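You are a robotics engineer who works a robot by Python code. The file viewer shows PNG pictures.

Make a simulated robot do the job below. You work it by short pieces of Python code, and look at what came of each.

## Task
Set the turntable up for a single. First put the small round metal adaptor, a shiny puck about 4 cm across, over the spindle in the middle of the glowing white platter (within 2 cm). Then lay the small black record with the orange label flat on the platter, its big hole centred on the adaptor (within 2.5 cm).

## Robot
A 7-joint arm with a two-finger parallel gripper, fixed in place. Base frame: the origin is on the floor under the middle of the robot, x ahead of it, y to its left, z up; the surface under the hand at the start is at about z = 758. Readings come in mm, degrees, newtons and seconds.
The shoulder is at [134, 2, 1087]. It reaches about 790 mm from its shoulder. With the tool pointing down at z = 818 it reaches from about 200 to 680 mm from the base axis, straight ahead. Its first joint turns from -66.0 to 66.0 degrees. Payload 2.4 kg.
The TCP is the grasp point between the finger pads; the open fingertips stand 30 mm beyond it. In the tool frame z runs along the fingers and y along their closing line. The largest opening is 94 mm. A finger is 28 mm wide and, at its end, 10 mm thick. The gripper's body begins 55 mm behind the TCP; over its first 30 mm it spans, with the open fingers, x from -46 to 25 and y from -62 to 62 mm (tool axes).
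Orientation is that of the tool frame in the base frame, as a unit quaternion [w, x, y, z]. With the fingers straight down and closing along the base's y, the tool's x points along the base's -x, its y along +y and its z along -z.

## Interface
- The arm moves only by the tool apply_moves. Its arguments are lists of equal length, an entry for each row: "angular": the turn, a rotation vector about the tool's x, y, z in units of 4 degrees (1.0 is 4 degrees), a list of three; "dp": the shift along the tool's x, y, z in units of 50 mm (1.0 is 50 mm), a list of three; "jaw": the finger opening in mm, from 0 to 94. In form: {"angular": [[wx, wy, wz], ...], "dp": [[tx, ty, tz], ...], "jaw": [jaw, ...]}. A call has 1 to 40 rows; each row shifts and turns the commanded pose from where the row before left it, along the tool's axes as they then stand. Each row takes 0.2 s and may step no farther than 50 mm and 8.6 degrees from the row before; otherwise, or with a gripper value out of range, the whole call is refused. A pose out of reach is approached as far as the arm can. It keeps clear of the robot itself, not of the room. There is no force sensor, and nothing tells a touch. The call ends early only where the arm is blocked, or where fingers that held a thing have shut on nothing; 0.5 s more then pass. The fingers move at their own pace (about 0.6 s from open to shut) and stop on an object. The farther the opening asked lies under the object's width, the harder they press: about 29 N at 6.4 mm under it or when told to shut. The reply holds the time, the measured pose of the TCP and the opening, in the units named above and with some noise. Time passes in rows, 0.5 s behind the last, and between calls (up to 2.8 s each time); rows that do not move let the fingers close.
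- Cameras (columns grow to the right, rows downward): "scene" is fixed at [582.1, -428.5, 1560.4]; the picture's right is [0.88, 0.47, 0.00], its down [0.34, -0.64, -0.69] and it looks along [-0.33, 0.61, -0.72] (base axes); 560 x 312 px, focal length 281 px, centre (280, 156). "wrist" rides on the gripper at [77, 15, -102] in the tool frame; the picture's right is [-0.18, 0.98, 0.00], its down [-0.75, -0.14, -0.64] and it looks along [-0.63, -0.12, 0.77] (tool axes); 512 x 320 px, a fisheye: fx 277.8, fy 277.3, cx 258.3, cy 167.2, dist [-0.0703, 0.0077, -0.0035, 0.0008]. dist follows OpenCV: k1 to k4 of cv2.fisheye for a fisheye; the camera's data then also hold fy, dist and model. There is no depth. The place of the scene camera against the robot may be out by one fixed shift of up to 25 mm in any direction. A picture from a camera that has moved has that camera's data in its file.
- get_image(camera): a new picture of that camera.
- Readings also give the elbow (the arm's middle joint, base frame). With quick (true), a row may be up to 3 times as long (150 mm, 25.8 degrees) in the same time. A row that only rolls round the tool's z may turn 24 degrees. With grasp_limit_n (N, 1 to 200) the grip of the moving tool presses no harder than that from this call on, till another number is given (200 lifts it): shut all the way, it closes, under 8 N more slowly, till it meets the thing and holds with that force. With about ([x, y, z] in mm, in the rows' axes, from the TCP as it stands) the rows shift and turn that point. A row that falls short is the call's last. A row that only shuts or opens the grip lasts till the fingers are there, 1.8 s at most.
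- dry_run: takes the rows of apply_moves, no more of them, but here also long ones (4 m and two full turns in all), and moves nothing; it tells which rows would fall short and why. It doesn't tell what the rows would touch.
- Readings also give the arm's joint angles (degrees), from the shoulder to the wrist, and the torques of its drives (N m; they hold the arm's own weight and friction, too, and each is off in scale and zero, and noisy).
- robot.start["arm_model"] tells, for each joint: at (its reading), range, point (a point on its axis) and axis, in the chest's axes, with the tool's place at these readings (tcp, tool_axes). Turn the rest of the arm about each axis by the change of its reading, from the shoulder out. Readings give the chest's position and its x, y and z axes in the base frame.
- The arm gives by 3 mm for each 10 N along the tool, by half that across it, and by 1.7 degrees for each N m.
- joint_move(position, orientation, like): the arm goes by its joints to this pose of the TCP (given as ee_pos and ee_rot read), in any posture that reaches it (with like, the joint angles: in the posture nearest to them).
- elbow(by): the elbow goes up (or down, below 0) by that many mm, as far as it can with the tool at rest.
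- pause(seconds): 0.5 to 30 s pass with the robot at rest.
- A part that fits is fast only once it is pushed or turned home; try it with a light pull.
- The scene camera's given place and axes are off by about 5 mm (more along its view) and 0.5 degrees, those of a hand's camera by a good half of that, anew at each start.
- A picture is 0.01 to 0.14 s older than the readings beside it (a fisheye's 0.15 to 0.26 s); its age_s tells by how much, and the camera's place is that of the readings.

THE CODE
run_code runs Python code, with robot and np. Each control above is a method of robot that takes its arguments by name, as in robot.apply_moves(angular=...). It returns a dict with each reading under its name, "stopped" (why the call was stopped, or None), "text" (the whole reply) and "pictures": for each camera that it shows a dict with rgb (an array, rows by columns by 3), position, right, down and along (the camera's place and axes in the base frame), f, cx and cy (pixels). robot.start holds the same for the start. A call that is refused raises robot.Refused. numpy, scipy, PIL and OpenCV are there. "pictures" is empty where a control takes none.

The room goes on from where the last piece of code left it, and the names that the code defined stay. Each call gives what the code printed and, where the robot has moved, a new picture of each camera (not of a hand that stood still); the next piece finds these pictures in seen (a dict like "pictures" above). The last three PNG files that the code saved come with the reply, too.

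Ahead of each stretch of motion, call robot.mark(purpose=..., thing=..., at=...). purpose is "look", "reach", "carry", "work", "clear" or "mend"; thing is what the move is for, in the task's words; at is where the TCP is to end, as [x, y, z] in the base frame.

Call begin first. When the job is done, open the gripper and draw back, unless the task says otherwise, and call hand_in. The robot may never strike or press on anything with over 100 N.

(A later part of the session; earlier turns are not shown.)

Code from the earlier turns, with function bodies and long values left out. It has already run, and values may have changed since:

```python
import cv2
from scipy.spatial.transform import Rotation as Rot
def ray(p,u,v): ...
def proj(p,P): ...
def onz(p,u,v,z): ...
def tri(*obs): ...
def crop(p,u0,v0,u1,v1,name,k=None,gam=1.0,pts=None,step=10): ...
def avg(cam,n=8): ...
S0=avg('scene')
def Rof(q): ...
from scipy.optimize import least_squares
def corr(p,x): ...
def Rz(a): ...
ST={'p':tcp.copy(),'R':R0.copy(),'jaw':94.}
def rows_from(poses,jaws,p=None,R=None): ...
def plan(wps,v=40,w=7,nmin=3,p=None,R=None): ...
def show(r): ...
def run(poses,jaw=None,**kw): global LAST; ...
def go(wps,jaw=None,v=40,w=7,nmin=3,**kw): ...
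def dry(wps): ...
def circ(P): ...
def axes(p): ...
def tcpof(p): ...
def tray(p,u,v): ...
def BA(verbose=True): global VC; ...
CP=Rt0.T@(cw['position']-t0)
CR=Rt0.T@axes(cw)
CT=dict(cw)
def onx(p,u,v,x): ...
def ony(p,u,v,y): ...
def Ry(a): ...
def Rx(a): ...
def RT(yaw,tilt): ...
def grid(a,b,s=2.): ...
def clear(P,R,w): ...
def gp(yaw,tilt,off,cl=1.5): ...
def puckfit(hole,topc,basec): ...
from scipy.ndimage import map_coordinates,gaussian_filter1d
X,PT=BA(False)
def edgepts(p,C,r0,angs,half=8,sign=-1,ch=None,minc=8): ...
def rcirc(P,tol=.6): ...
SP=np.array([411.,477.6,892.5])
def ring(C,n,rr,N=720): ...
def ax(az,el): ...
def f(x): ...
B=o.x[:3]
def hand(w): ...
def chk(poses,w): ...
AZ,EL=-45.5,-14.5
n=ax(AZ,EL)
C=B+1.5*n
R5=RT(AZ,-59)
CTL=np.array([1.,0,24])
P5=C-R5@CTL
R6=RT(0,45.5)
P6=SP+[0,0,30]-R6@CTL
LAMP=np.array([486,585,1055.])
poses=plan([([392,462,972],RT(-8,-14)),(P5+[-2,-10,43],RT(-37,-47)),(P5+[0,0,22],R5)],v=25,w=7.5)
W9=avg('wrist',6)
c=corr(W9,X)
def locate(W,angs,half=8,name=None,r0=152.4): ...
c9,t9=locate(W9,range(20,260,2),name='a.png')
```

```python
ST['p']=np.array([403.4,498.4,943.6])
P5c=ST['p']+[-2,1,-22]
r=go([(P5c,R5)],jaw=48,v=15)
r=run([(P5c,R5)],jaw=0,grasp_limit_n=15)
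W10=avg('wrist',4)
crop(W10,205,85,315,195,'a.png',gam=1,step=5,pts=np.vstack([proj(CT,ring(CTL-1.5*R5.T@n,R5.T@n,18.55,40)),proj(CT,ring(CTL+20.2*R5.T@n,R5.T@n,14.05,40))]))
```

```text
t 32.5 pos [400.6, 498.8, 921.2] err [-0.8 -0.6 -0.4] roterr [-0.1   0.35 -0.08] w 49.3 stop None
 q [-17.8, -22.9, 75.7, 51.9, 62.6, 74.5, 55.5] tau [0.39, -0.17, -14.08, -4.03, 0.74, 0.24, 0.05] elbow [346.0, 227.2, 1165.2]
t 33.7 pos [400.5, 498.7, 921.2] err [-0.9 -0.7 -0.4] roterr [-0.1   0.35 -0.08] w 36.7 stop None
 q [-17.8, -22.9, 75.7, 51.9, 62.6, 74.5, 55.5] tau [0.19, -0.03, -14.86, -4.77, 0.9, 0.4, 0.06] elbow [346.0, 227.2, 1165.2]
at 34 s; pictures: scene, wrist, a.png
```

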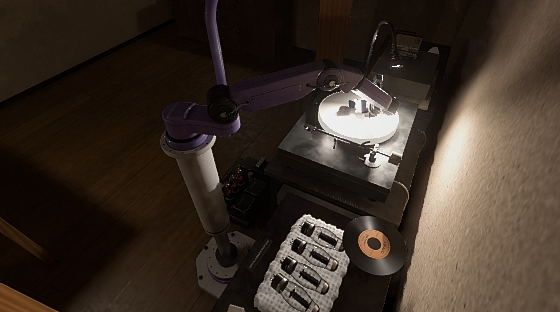

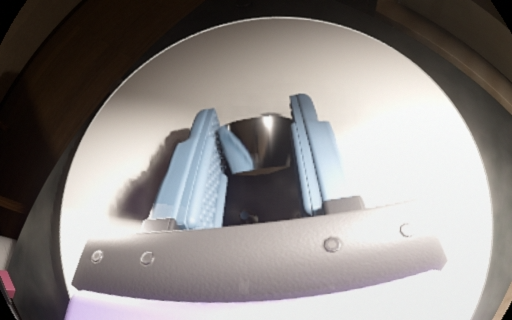

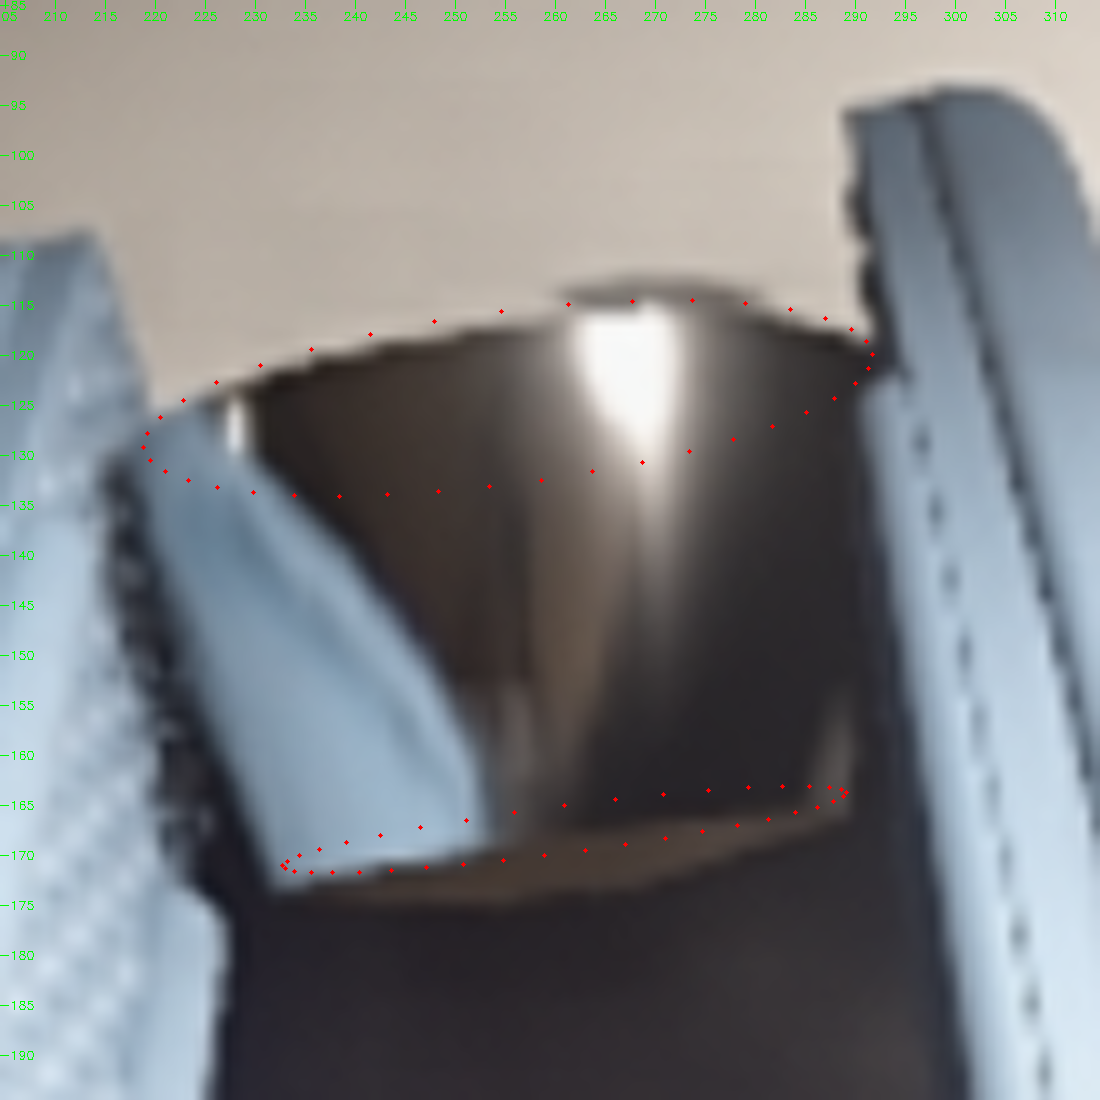

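```python
def plan_about(wps,pt,**kw):
    ps=plan(wps,p=ST['p']+ST['R']@pt,R=ST['R'],**kw);return [(a-b@pt,b) for a,b in ps]
ST['p']=np.array([400.5,499,921.2])
R6=RT(0,45.5)
poses=plan_about([([388,509,925],RT(-43,-50)),([390,490,930],RT(-25,-6)),([400,481,926],RT(-7,32)),(SP+[0,0,28],R6)],CTL,v=12,w=5.5);print(len(poses));chk(poses,37)
robot.mark(purpose='carry',thing='metal adaptor',at=(SP+[0,0,15]-R6@CTL).round().tolist())
r=run(poses)
W11=avg('wrist',6);S11=avg('scene',8)
print(tcpof(W11)[0],ST['p'])
nT=R5.T@n
crop(W11,195,55,315,195,'a.png',gam=1,step=5,pts=np.vstack([proj(CT,ring(CTL-.7*nT,nT,18.55,40)),proj(CT,ring(CTL+21.4*nT,nT,14.05,40)),proj(corr(W11,X),[SP,SP+[0,0,16]])]))
crop(S11,340,90,375,120,'b.png',gam=1,step=5)
```

```text
23
[[ 897.  905.  910.  911.  913.  914.  916.  917.  919.  920.  922.  923.  923.  921.  920.  918.  917.  916.  914.  912.  910.  908.  907.]
 [ 917.  929.  942.  950.  958.  966.  974.  981.  988.  995. 1001. 1006. 1007. 1004. 1000.  996.  991.  986.  974.  961.  947.  937.  932.]
 [  95.   93.   85.   79.   74.   70.   68.   68.   68.   67.   66.   65.   66.   69.   73.   79.   85.   91.   97.  104.  111.  115.  118.]]
t 38.8 pos [396.4, 479.3, 940.6] err [1.8 1.7 2.6] roterr [-0.21  0.22 -0.09] w 36.7 stop None
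 q [-17.9, -55.9, 56.0, 82.0, -64.7, 49.2, 121.6] tau [0.72, -0.51, -13.65, -4.52, -0.79, 0.38, 0.09] elbow [201.8, 285.4, 1262.6]
[396.07310288 478.8941213  939.33879593] [394.58289848 477.6        938.03507279]
at 39 s; pictures: scene, wrist, a.png, b.png
```

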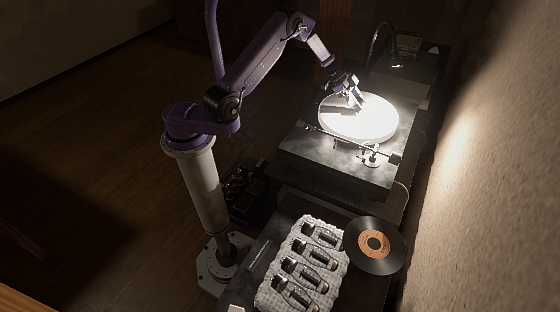

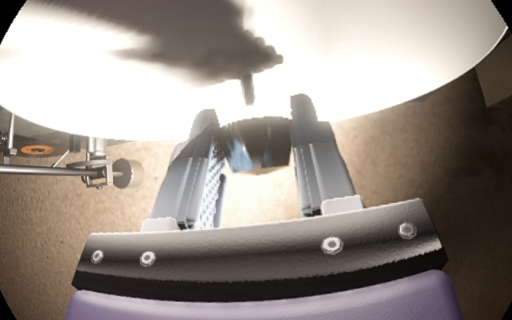

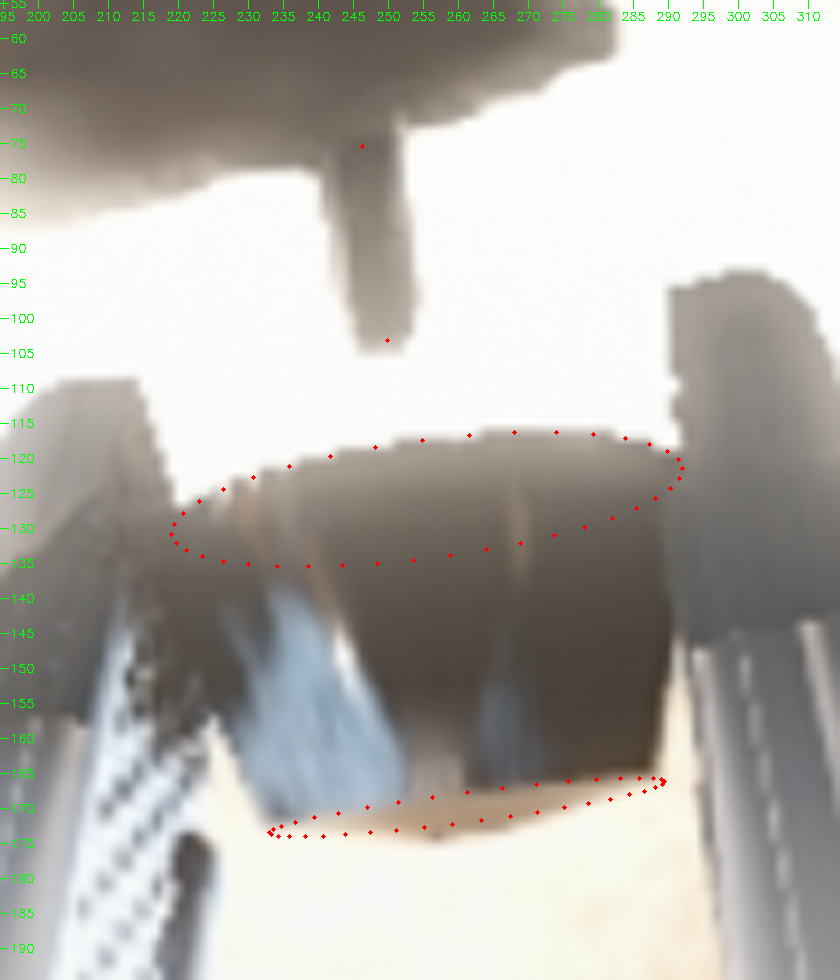

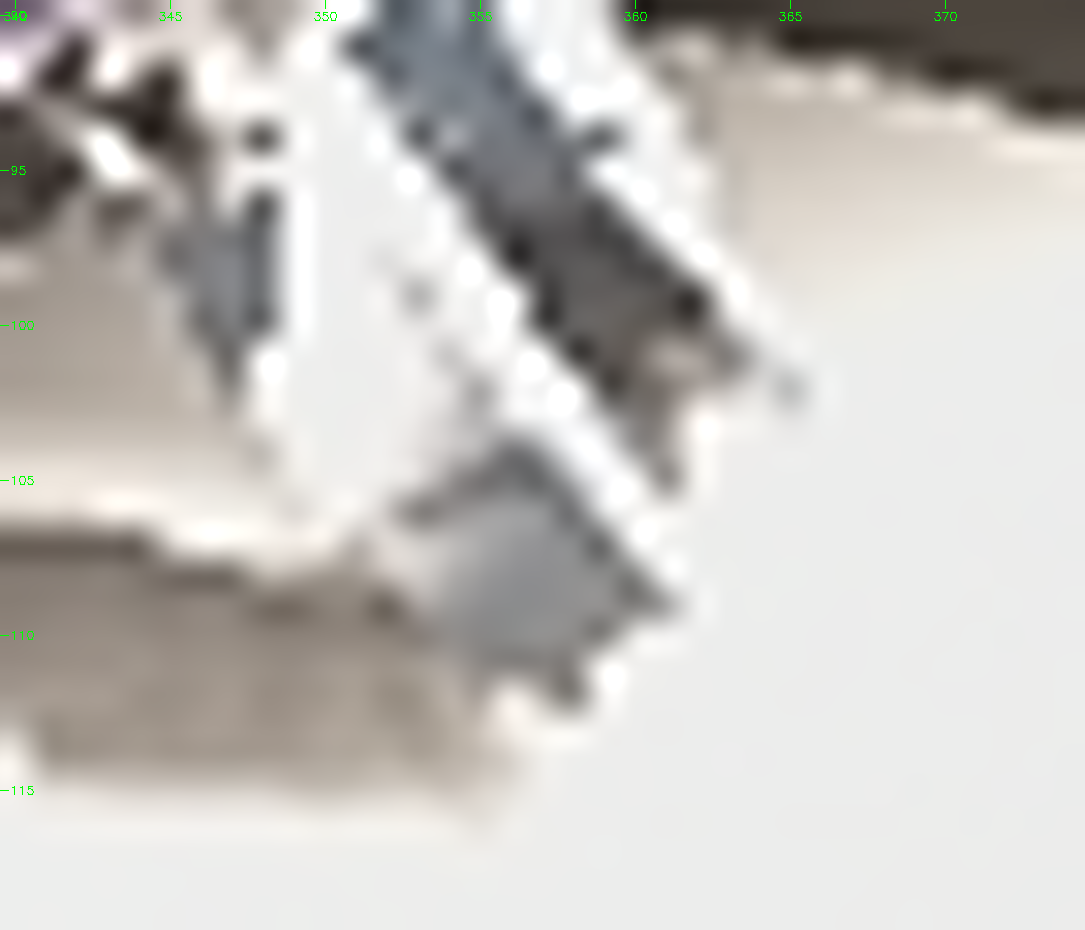

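```python
def pnp(W,angs,pts,r0=152.4,half=10,sp=1.5,sr=.25,name=None):
    c0=corr(W,X);E=edgepts(c0,SP,r0,angs,half=half,minc=5)
    def cam(x):
        c=corr(c0,np.r_[np.zeros(9),x[3:]]);c['position']=c['position']+x[:3];return c
    def f(x):
        c=cam(x);res=list(x/np.array([sp]*3+[sr]*3))
        for P,uv,sg in pts: res+=list((proj(c,P)[0]-uv)/np.array(sg))
        for e in E:
            P=onz(c,*e,SP[2])-SP;a=np.arctan2(P[1],P[0]);u=proj(c,[SP+r0*np.array([np.cos(t),np.sin(t),0]) for t in(a,a+.002)]);t=u[1]-u[0];t/=np.linalg.norm(t);d=e-u[0];res.append((t[0]*d[1]-t[1]*d[0])/1.)
        return res
    o=least_squares(f,np.zeros(6),loss='soft_l1');c=cam(o.x);t=c['position']-axes(c)@CR.T@CP
    print('shift',o.x.round(2),np.sqrt(np.diag(np.linalg.inv(o.jac.T@o.jac))).round(2),'tcp',t.round(1));print(np.round(o.fun[6:],1))
    if name: crop(W,0,0,512,320,name,k=3,step=20,pts=np.vstack([E,proj(c,[PT[k] for k in('rec','cue','pl2')])]),gam=.7)
    return c,t,axes(c)@CR.T
c11,t11,R11=pnp(W11,list(range(-85,-25,4))+list(range(35,110,4)),[(SP,(246,76),(.5,2)),(SP+[0,0,16.5],(249.2,104.5),(.5,1.5))],name='a.png')
print('base',t11+R11@(CTL-.8*nT),R11@nT)
crop(W11,0,120,100,200,'b.png',gam=.6,step=5)
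```

```text
shift [-0.34  0.52  0.35  0.28 -0.01 -0.3 ] [1.18 0.63 0.62 0.2  0.23 0.1 ] tcp [395.7 479.5 939.1]
[-0.1  0.3  0.2  0.4 -0.5 -0.5 -0.6  1.2  2.6 -0.4 -0.2  0.1  0.6 -0.   0.1 -0.   0.2 -0.4  0.6 -0.   0.7  0.2 -0.1  0.4 -0.1  0.2 -0.  -0.4 -0.3 -0.4]
base [411.96328216 479.36010958 920.67493265] [0.00668106 0.00857391 0.99994092]
at 39 s; pictures: a.png, b.png
```

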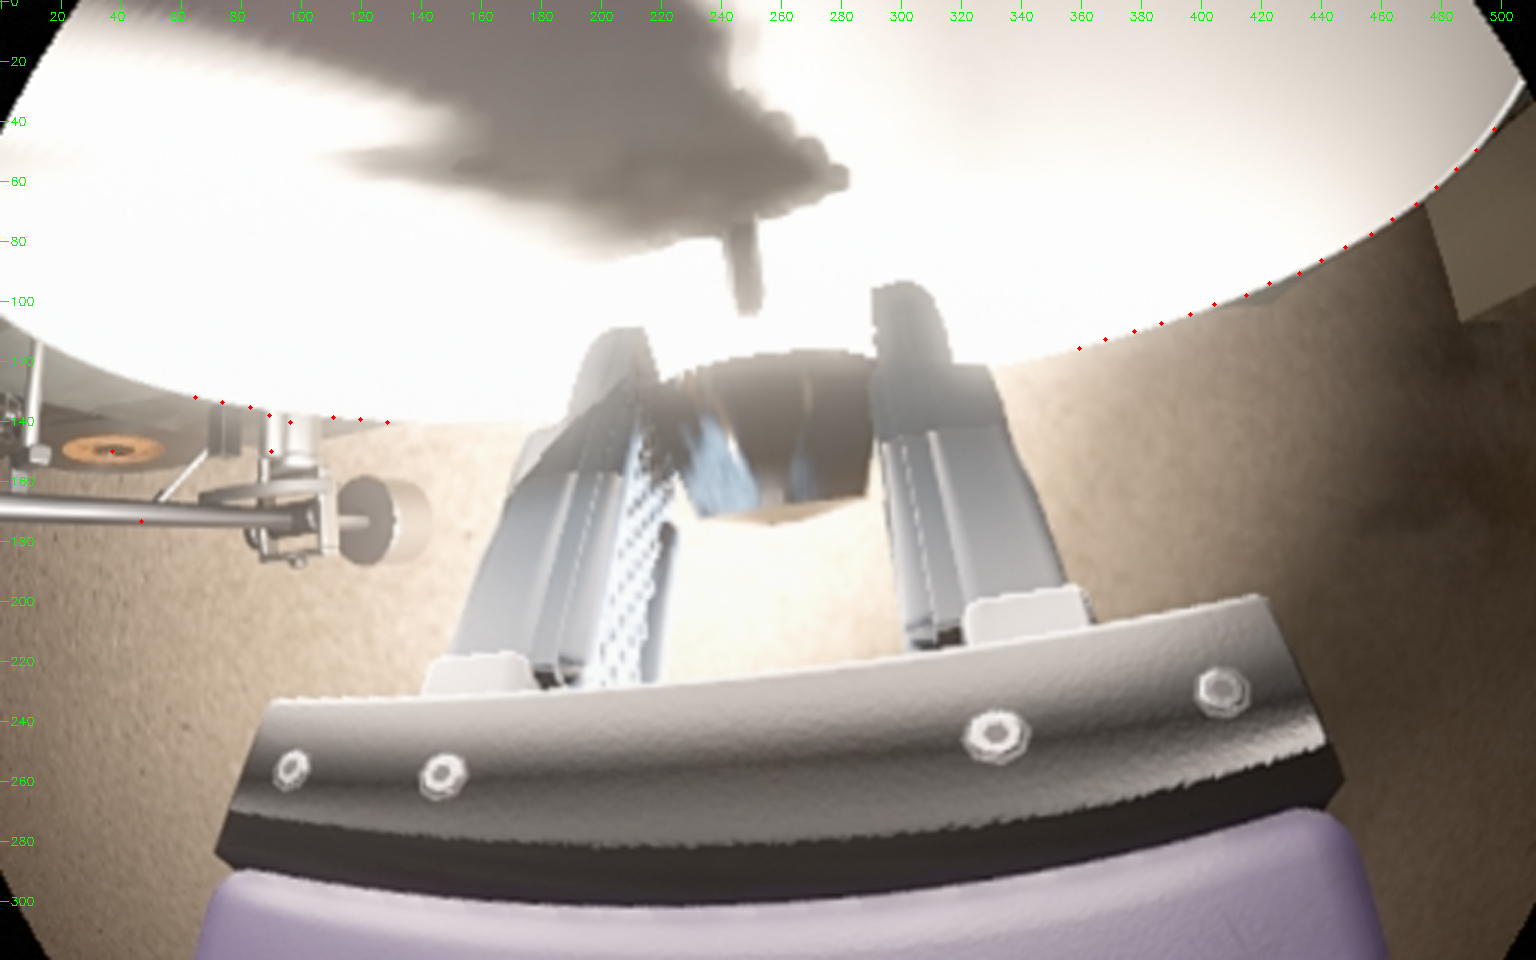

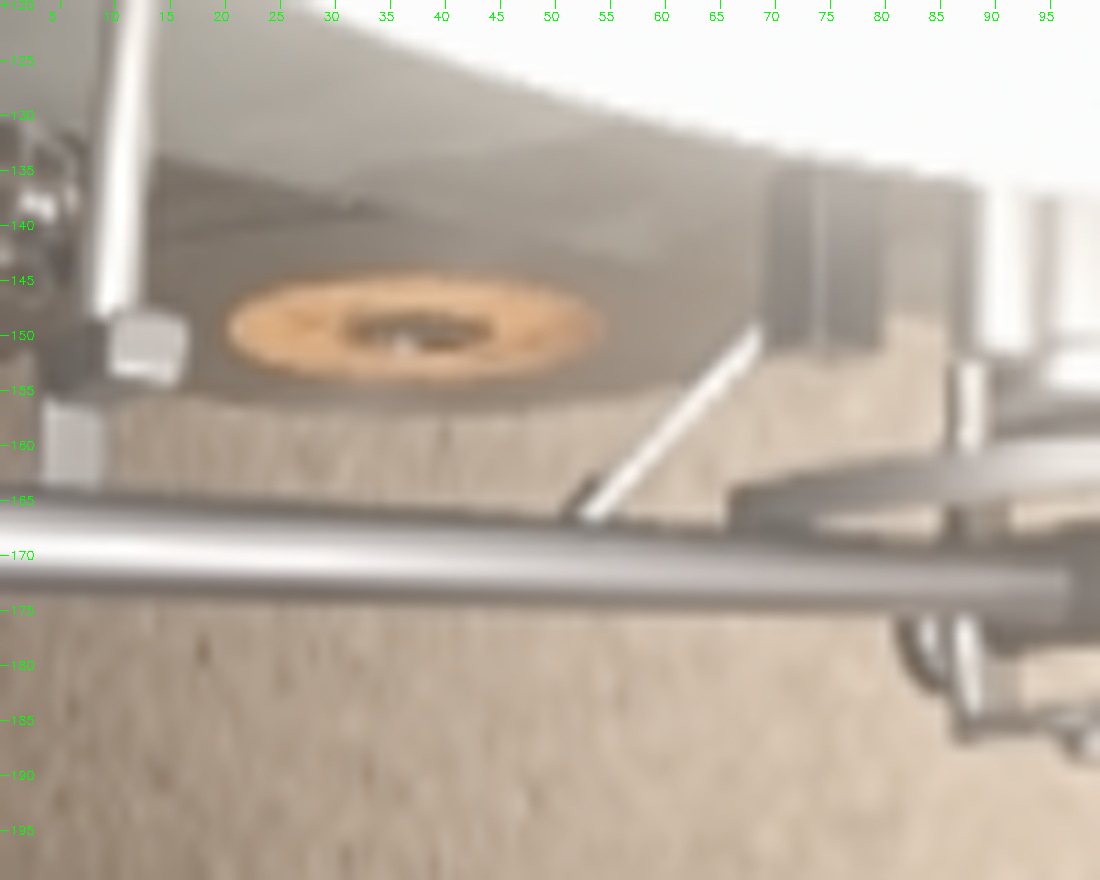

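```python
ST['p']=np.array([395.8,479.3,939.2]);p=ST['p'].copy()
r=go([(p+[-1.1,-1.6,-7],R6),(p+[-1.1,-1.6,-14.5],R6)],v=5)
W12=avg('wrist',6)
print(tcpof(W12)[0],ST['p'])
crop(W12,195,55,315,195,'a.png',gam=.8,step=5,pts=np.vstack([proj(CT,ring(CTL-.7*nT,nT,18.55,40)),proj(CT,ring(CTL+21.4*nT,nT,14.05,40)),proj(corr(W12,X),[SP,SP+[0,0,16]]),proj(CT,[CTL-k*nT for k in(7,9,11,13)])]))
```

```text
t 39.9 pos [393.8, 476.7, 928.2] err [-0.9 -1.   3.5] roterr [-0.21 -0.15 -0.09] w 36.7 stop None
 q [-17.5, -56.6, 57.6, 82.1, -66.1, 48.9, 124.0] tau [-0.57, -0.22, -9.02, -3.35, -0.17, -0.26, 0.09] elbow [200.0, 291.3, 1254.9]
[394.26328388 476.18476498 927.54640567] [394.7 477.7 924.7]
at 40 s; pictures: scene, wrist, a.png
```

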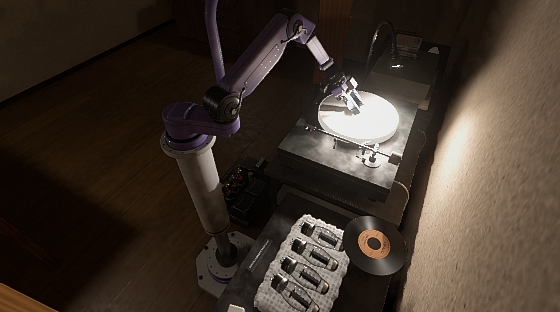

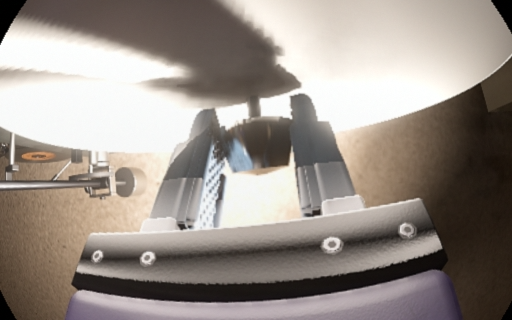

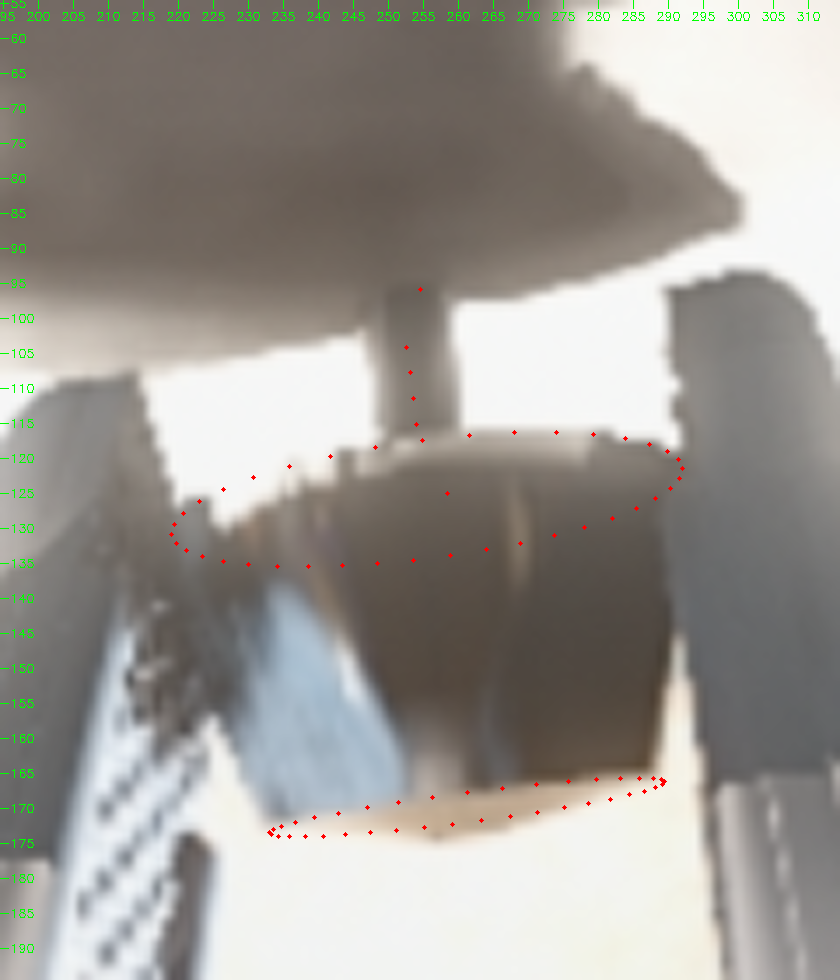

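```python
def lateral(W):
    g=W['rgb'].mean(2);out=[]
    a=proj(CT,[CTL-k*nT for k in(6,14)])
    for v in range(106,115):
        row=g[v,240:270];lo=row.min();hi=row.max();m=np.clip((hi-row)/(hi-lo)*2,0,1);u=(m*np.arange(240,270)).sum()/m.sum()
        out.append(u-np.interp(v,a[::-1,1],a[::-1,0]))
    return np.mean(out)*.53
def step(d):
    r=run([(ST['p']+d,ST['R'])]);W=avg('wrist',4);print('   cam',tcpof(W)[0].round(2),'spindle dy',round(lateral(W),2));return r,W
print(lateral(W12))
robot.mark(purpose='work',thing='metal adaptor',at=[395,477,925])
r,W13=step([1.0,0,1.2])
crop(W13,195,55,315,195,'a.png',gam=.8,step=5,pts=proj(CT,[CTL-k*nT for k in(7,9,11,13)]))
```

```text
0.3636004093711809
t 40.2 pos [393.8, 476.7, 928.2] err [-1.9 -1.   2.3] roterr [-0.11 -0.04 -0.04] w 36.7 stop None
 q [-17.4, -56.7, 57.5, 82.1, -66.1, 48.8, 124.0] tau [1.09, -0.32, -11.17, -2.68, -0.23, 0.12, 0.02] elbow [200.0, 291.3, 1254.9]
   cam [394.26 476.14 927.5 ] spindle dy 0.36
at 40 s; pictures: scene, wrist, a.png
```

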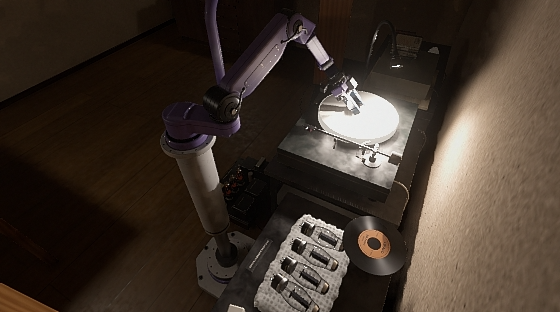

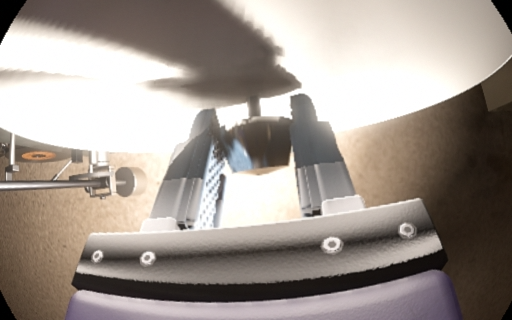

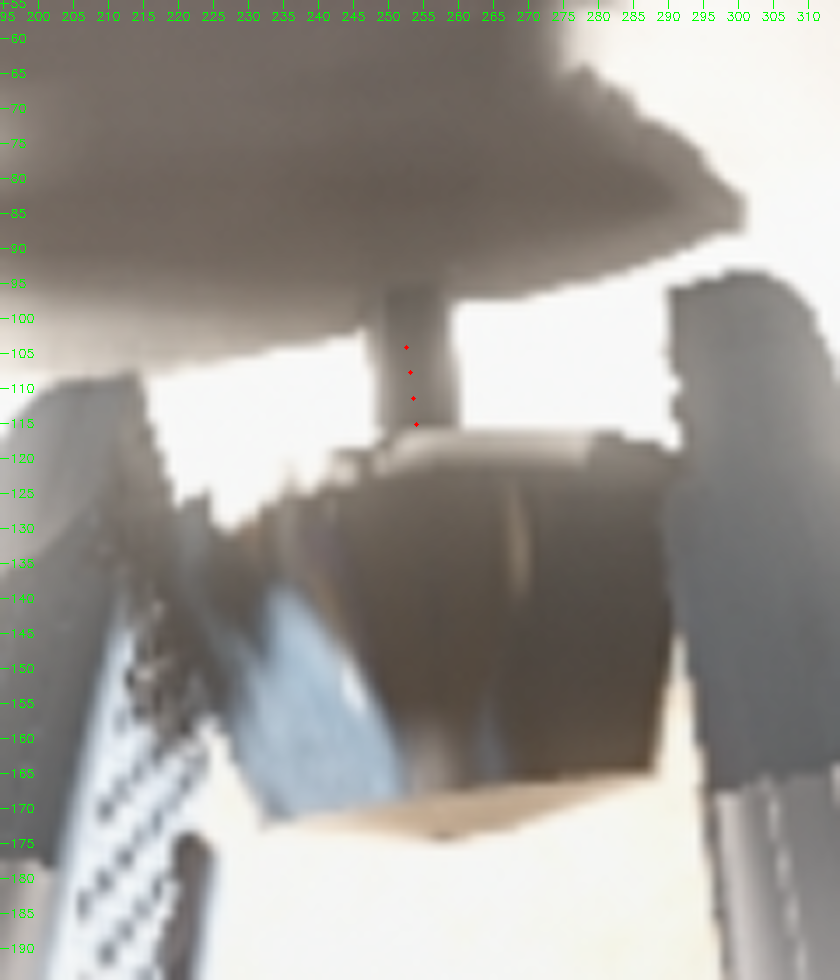

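```python
r,W13=step([0.6,0,0.9])
```

```text
t 40.6 pos [394.1, 476.5, 928.1] err [-2.2 -1.2  1.3] roterr [-0.15  0.11  0.06] w 36.7 stop None
 q [-17.5, -56.5, 57.5, 82.0, -65.9, 48.6, 123.6] tau [0.3, 0.96, -11.68, -3.96, -0.33, 0.14, 0.04] elbow [202.5, 288.5, 1253.0]
   cam [395.12 476.52 927.89] spindle dy 0.33
at 41 s; pictures: scene, wrist
```

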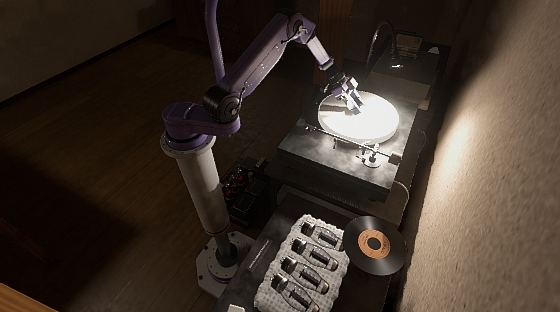

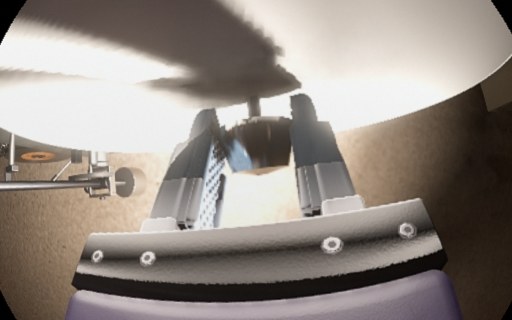

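```python
from scipy.ndimage import gaussian_filter
def hp(W):
    g=np.log(W['rgb'].mean(2)+10);return gaussian_filter(g,1.)-gaussian_filter(g,4)
def rays(p,uv):
    K=np.array([[p['f'],0,p['cx']],[0,p['fy'],p['cy']],[0,0,1.]]);xy=cv2.fisheye.undistortPoints(uv[None].astype(float),K,np.array(p['dist'],float))[0];return np.c_[xy,np.ones(len(xy))]@axes(p).T
def poly(pts):
    m=np.zeros((320,512),np.uint8);cv2.fillPoly(m,[np.array(pts)],1);v,u=np.nonzero(m);return np.c_[u,v]
cR=corr(W12,X)
def model(wallx):
    UV=[];P=[]
    for pts,axi,val in[([(165,160),(180,158),(135,222),(75,228),(60,285),(15,280),(10,208),(150,208)],0,wallx),([(345,140),(420,122),(475,98),(480,120),(503,125),(500,230),(455,240),(428,190),(362,192)],0,wallx),([(4,178),(80,172),(85,152),(110,152),(112,165),(135,168),(135,198),(85,200),(4,193)],1,282)]:
        uv=poly(pts);d=rays(cR,uv);UV.append(uv);P.append(cR['position']+d*((val-cR['position'][axi])/d[:,axi])[:,None])
    E=edgepts(cR,SP,152.4,np.r_[np.arange(-80,-25,.3),np.arange(35,105,.3)],half=14,minc=4);uv=np.unique(np.vstack([np.round(E)+[0,k] for k in(-2,-1,0,1,2)]).astype(int),axis=0);uv=uv[(uv[:,0]>3)&(uv[:,0]<505)];d=rays(cR,uv);UV.append(uv);P.append(cR['position']+d*((892.5-cR['position'][2])/d[:,2])[:,None])
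    uv=poly([(245,106),(263,102),(263,112),(245,114)]);d=rays(cR,uv);UV.append(uv);P.append(cR['position']+d*((411-cR['position'][0])/d[:,0])[:,None])
    return np.vstack(UV),np.vstack(P)
H0=hp(W12)
def track(W,wallx=725,x0=None):
    UV,P=model(wallx);H=hp(W);ref=H0[UV[:,1],UV[:,0]];piv=SP+[0,0,16.5]
    def f(x):
        Q=Rot.from_rotvec(np.radians(x[3:])).inv().apply(P-piv-x[:3])+piv;u=proj(cR,Q);return map_coordinates(H,[u[:,1],u[:,0]],order=3,mode='nearest')-ref
    o=least_squares(f,np.zeros(6)+1e-3 if x0 is None else x0,loss='soft_l1',f_scale=.01,jac='3-point');return o.x.round(2),round(o.cost,4)
for wx in(690,725,760):print(wx,track(W11,wx,np.array([1.8,2.3,11.7,0,.2,0])))
print(track(W13))
```

```text
690 (array([ 1.74,  2.23, 12.01, -0.26,  0.6 ,  0.05]), np.float64(2.6515))
725 (array([ 1.65,  2.19, 12.  , -0.26,  0.51,  0.07]), np.float64(2.4619))
760 (array([ 1.56,  2.15, 11.99, -0.25,  0.43,  0.09]), np.float64(2.3747))
(array([ 0.01,  0.  , -0.12,  0.05, -0.07,  0.07]), np.float64(0.5485))
at 41 s; pictures: none, as the robot has not moved
```

```python
r,W13=step([1.0,0,0.2]);print(track(W13,760))
```

```text
t 41.3 pos [395.2, 476.6, 925.8] err [-2.1 -1.1 -1.2] roterr [-0.26  0.11  0.02] w 36.7 stop None
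 q [-17.5, -56.3, 57.7, 81.9, -65.9, 48.5, 123.4] tau [0.21, 0.32, -13.71, -5.01, -0.6, 0.3, 0.02] elbow [200.7, 289.6, 1252.9]
   cam [396.56 475.59 927.11] spindle dy 0.06
(array([ 1.3 ,  0.05, -0.13,  0.01,  0.08,  0.07]), np.float64(0.8001))
at 41 s; pictures: scene, wrist
```

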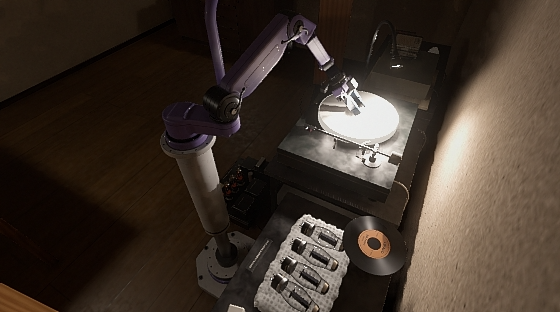

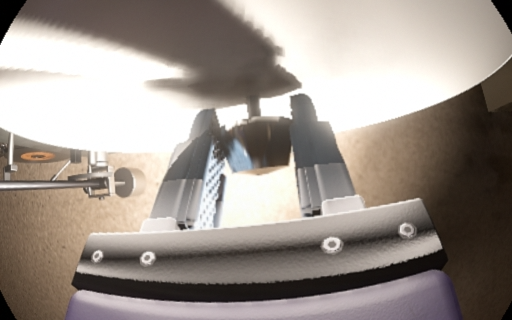

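```python
W=avg('wrist',4);print(track(W,760))
r=run([(ST['p']+[-.2,0,-2.2],R6)]*2);W14=avg('wrist',4);print(tcpof(W14)[0],lateral(W14));print(track(W14,760,np.array([1.3,0,-1.5,0,0,0])),track(W14,760))
crop(W14,195,55,315,195,'a.png',gam=.8,step=5,pts=proj(CT,[CTL-k*nT for k in(7,9,11,13)]))
```

```text
(array([ 1.3 ,  0.06, -0.13,  0.01,  0.08,  0.07]), np.float64(0.802))
t 41.8 pos [397.1, 476.5, 925.2] err [ 0.  -1.2  0.4] roterr [ 0.   -0.04  0.  ] w 36.7 stop None
 q [-17.4, -56.3, 58.0, 81.7, -66.2, 48.4, 123.8] tau [-0.7, 0.55, -11.7, -4.34, -0.32, 0.12, 0.01] elbow [199.5, 291.5, 1253.3]
[396.78347574 476.15530573 926.06434174] -0.8269126539196701
(array([ 2.88, -0.09, -2.9 ,  0.02,  0.05,  0.05]), np.float64(1.3663)) (array([ 2.88, -0.09, -2.9 ,  0.02,  0.05,  0.05]), np.float64(1.3663))
at 42 s; pictures: scene, wrist, a.png
```

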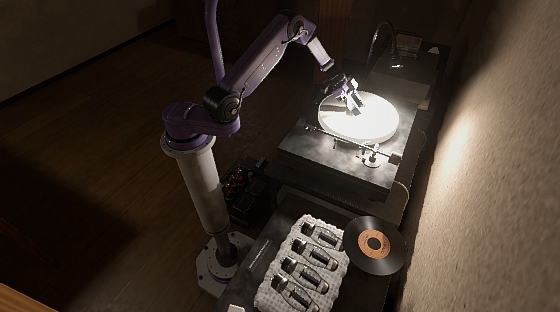

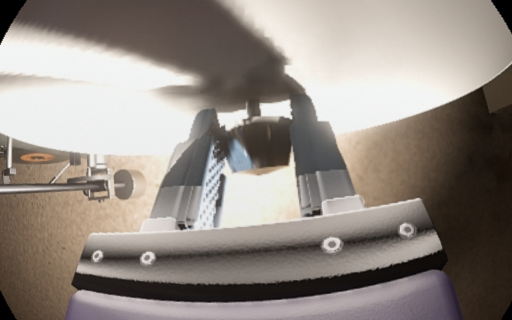

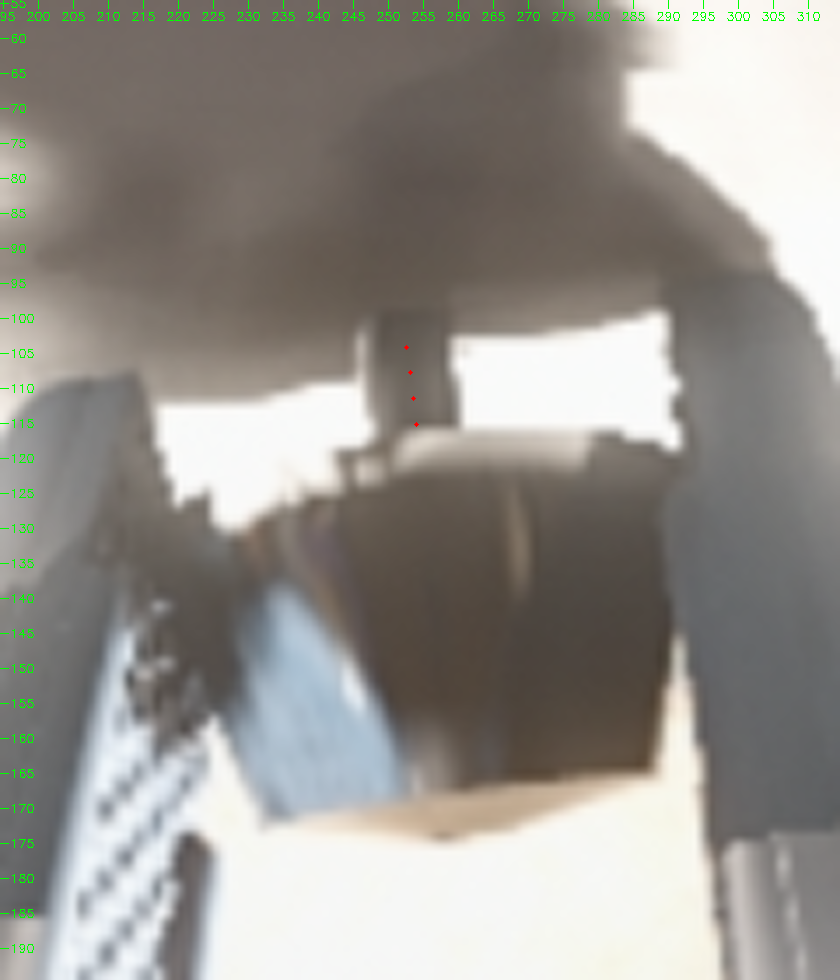

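```python
robot.mark(purpose='clear',thing='metal adaptor',at=[397,477,925])
r=run([(ST['p'],R6)]*3,jaw=52)
W15=avg('wrist',4)
crop(W15,195,55,315,195,'a.png',gam=.8,step=5,pts=np.vstack([proj(CT,ring(CTL-14.4*nT,nT,18.55,40)),proj(CT,ring(CTL+7.7*nT,nT,14.05,40))]))
```

```text
t 43.0 pos [396.8, 476.6, 925.1] err [-0.3 -1.1  0.3] roterr [ 0.   -0.04  0.  ] w 51.7 stop None
 q [-17.4, -56.4, 58.0, 81.7, -66.3, 48.5, 124.0] tau [-0.02, -0.08, -11.85, -3.77, -0.37, 0.09, 0.03] elbow [199.5, 291.5, 1253.3]
at 43 s; pictures: scene, wrist, a.png
```

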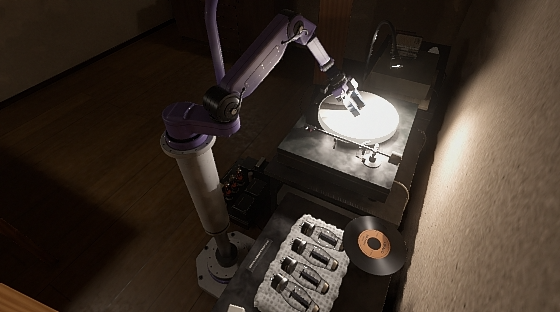

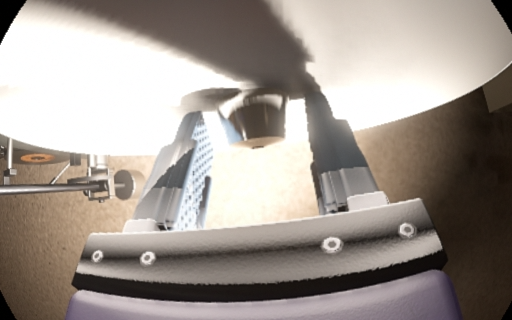

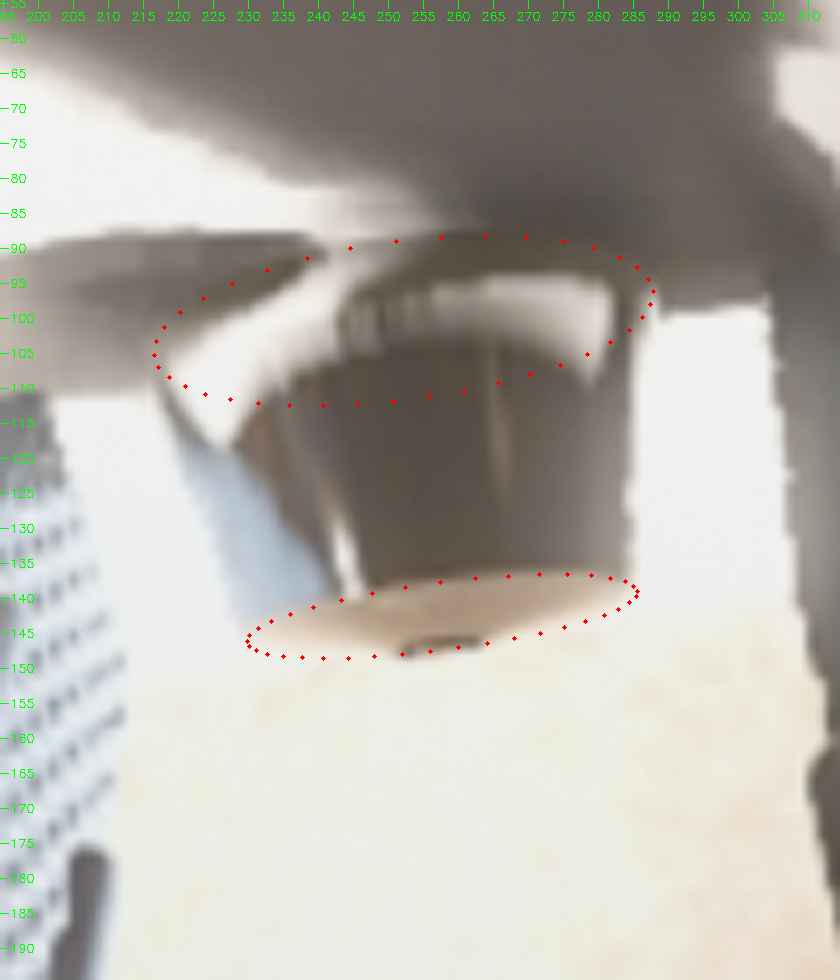

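```python
ST['p']=np.array([396.9,476.5,925.4])
poses=plan([([390,472,975],R6),([410,300,995],RT(-14,45)),([470,90,925],RT(-30,43))],v=42,w=7);chk(poses,60)
dry([poses[i] for i in(3,6,9,-1)])
robot.mark(purpose='reach',thing='small black record',at=[565,9,860])
r=run(poses,jaw=[52]*3+[86]*(len(poses)-3))
W16=avg('wrist',8)
print(tcpof(W16)[0])
crop(W16,0,0,512,320,'a.png',gam=.55,k=3,step=20,pts=proj(corr(W16,X),[PT['rec']]))
```

```text
[[910. 937. 950. 956. 961. 963. 964. 961. 954. 944. 930. 913. 900. 894.]
 [935. 962. 975. 981. 986. 989. 990. 988. 982. 973. 959. 943. 931. 925.]
 [117. 115. 117. 131. 161. 199. 235. 267. 296. 322. 348. 376. 388. 393.]]
every row is in reach
t 46.2 pos [468.0, 90.5, 926.5] err [-2.   0.5  1.5] roterr [0.02 0.01 0.23] w 85.9 stop None
 q [23.9, -66.7, 41.1, 122.5, -88.9, 40.6, 155.4] tau [-0.49, 0.24, -10.32, -2.35, -0.14, 0.51, 0.03] elbow [277.8, 90.1, 1322.2]
[468.6256884   88.9817328  927.10551277]
at 46 s; pictures: scene, wrist, a.png
```

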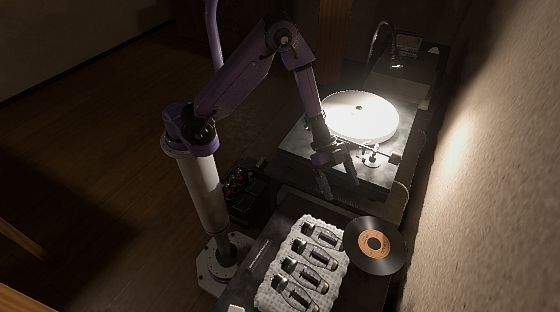

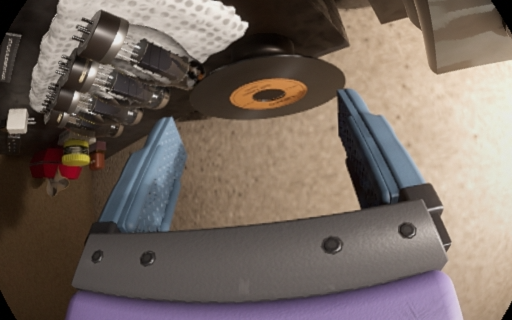

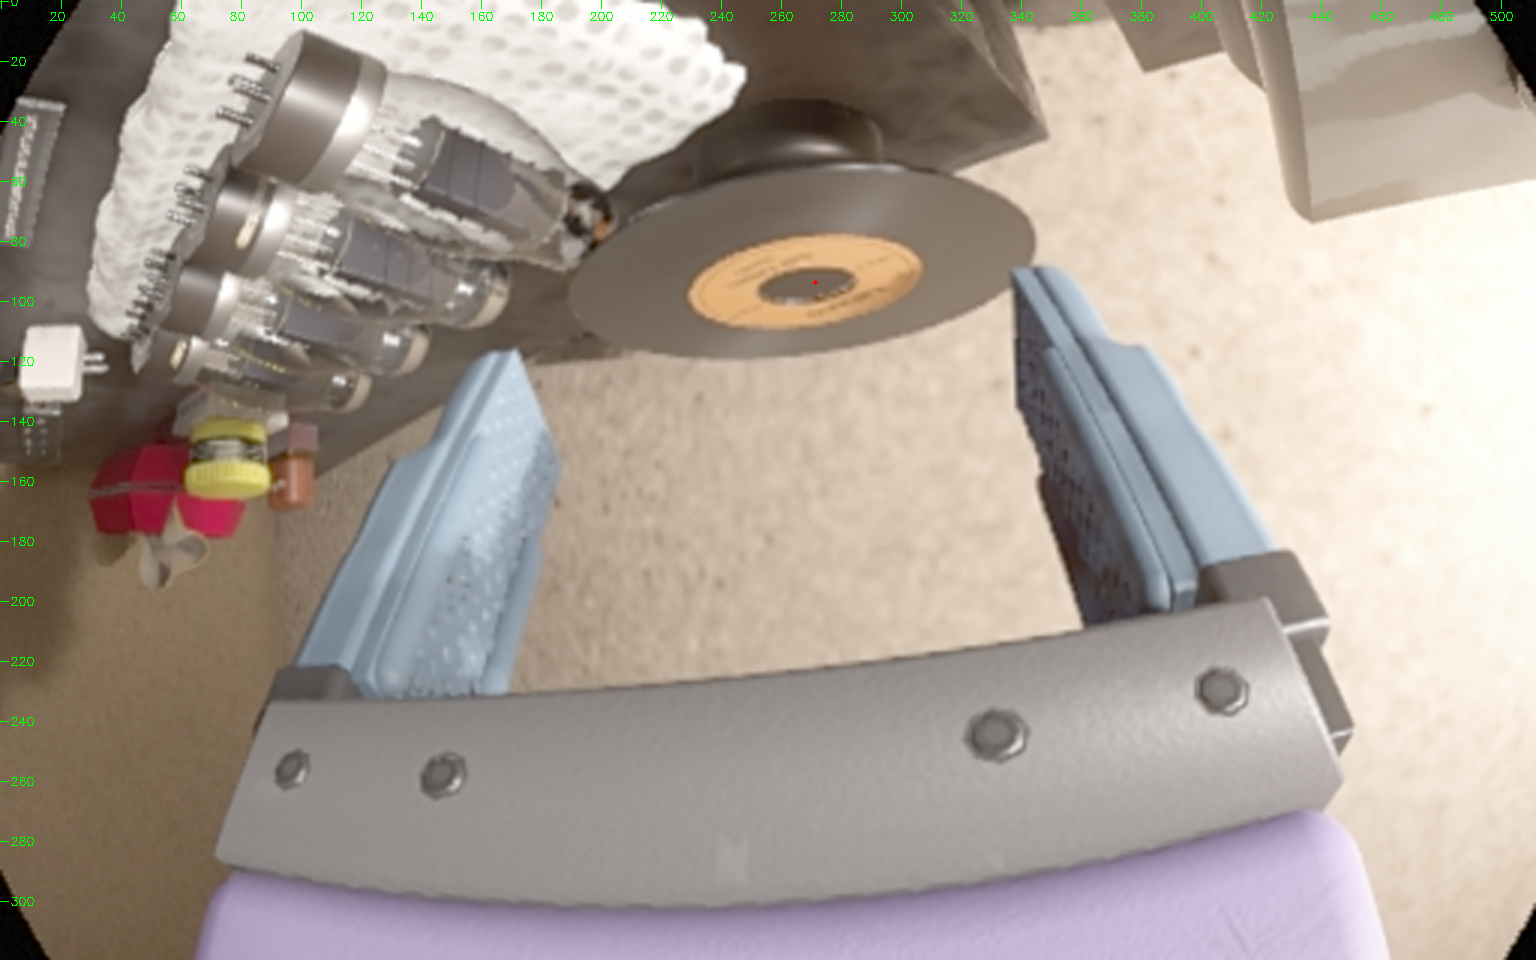

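```python
W16=avg('wrist',16)
crop(W16,180,20,355,130,'a.png',gam=.6)
crop(W16,245,80,292,110,'b.png',gam=.7,step=5)
S16=avg('scene',16)
crop(S16,360,230,388,256,'c.png',gam=.5,step=5)
```

```text
at 46 s; pictures: a.png, b.png, c.png
```

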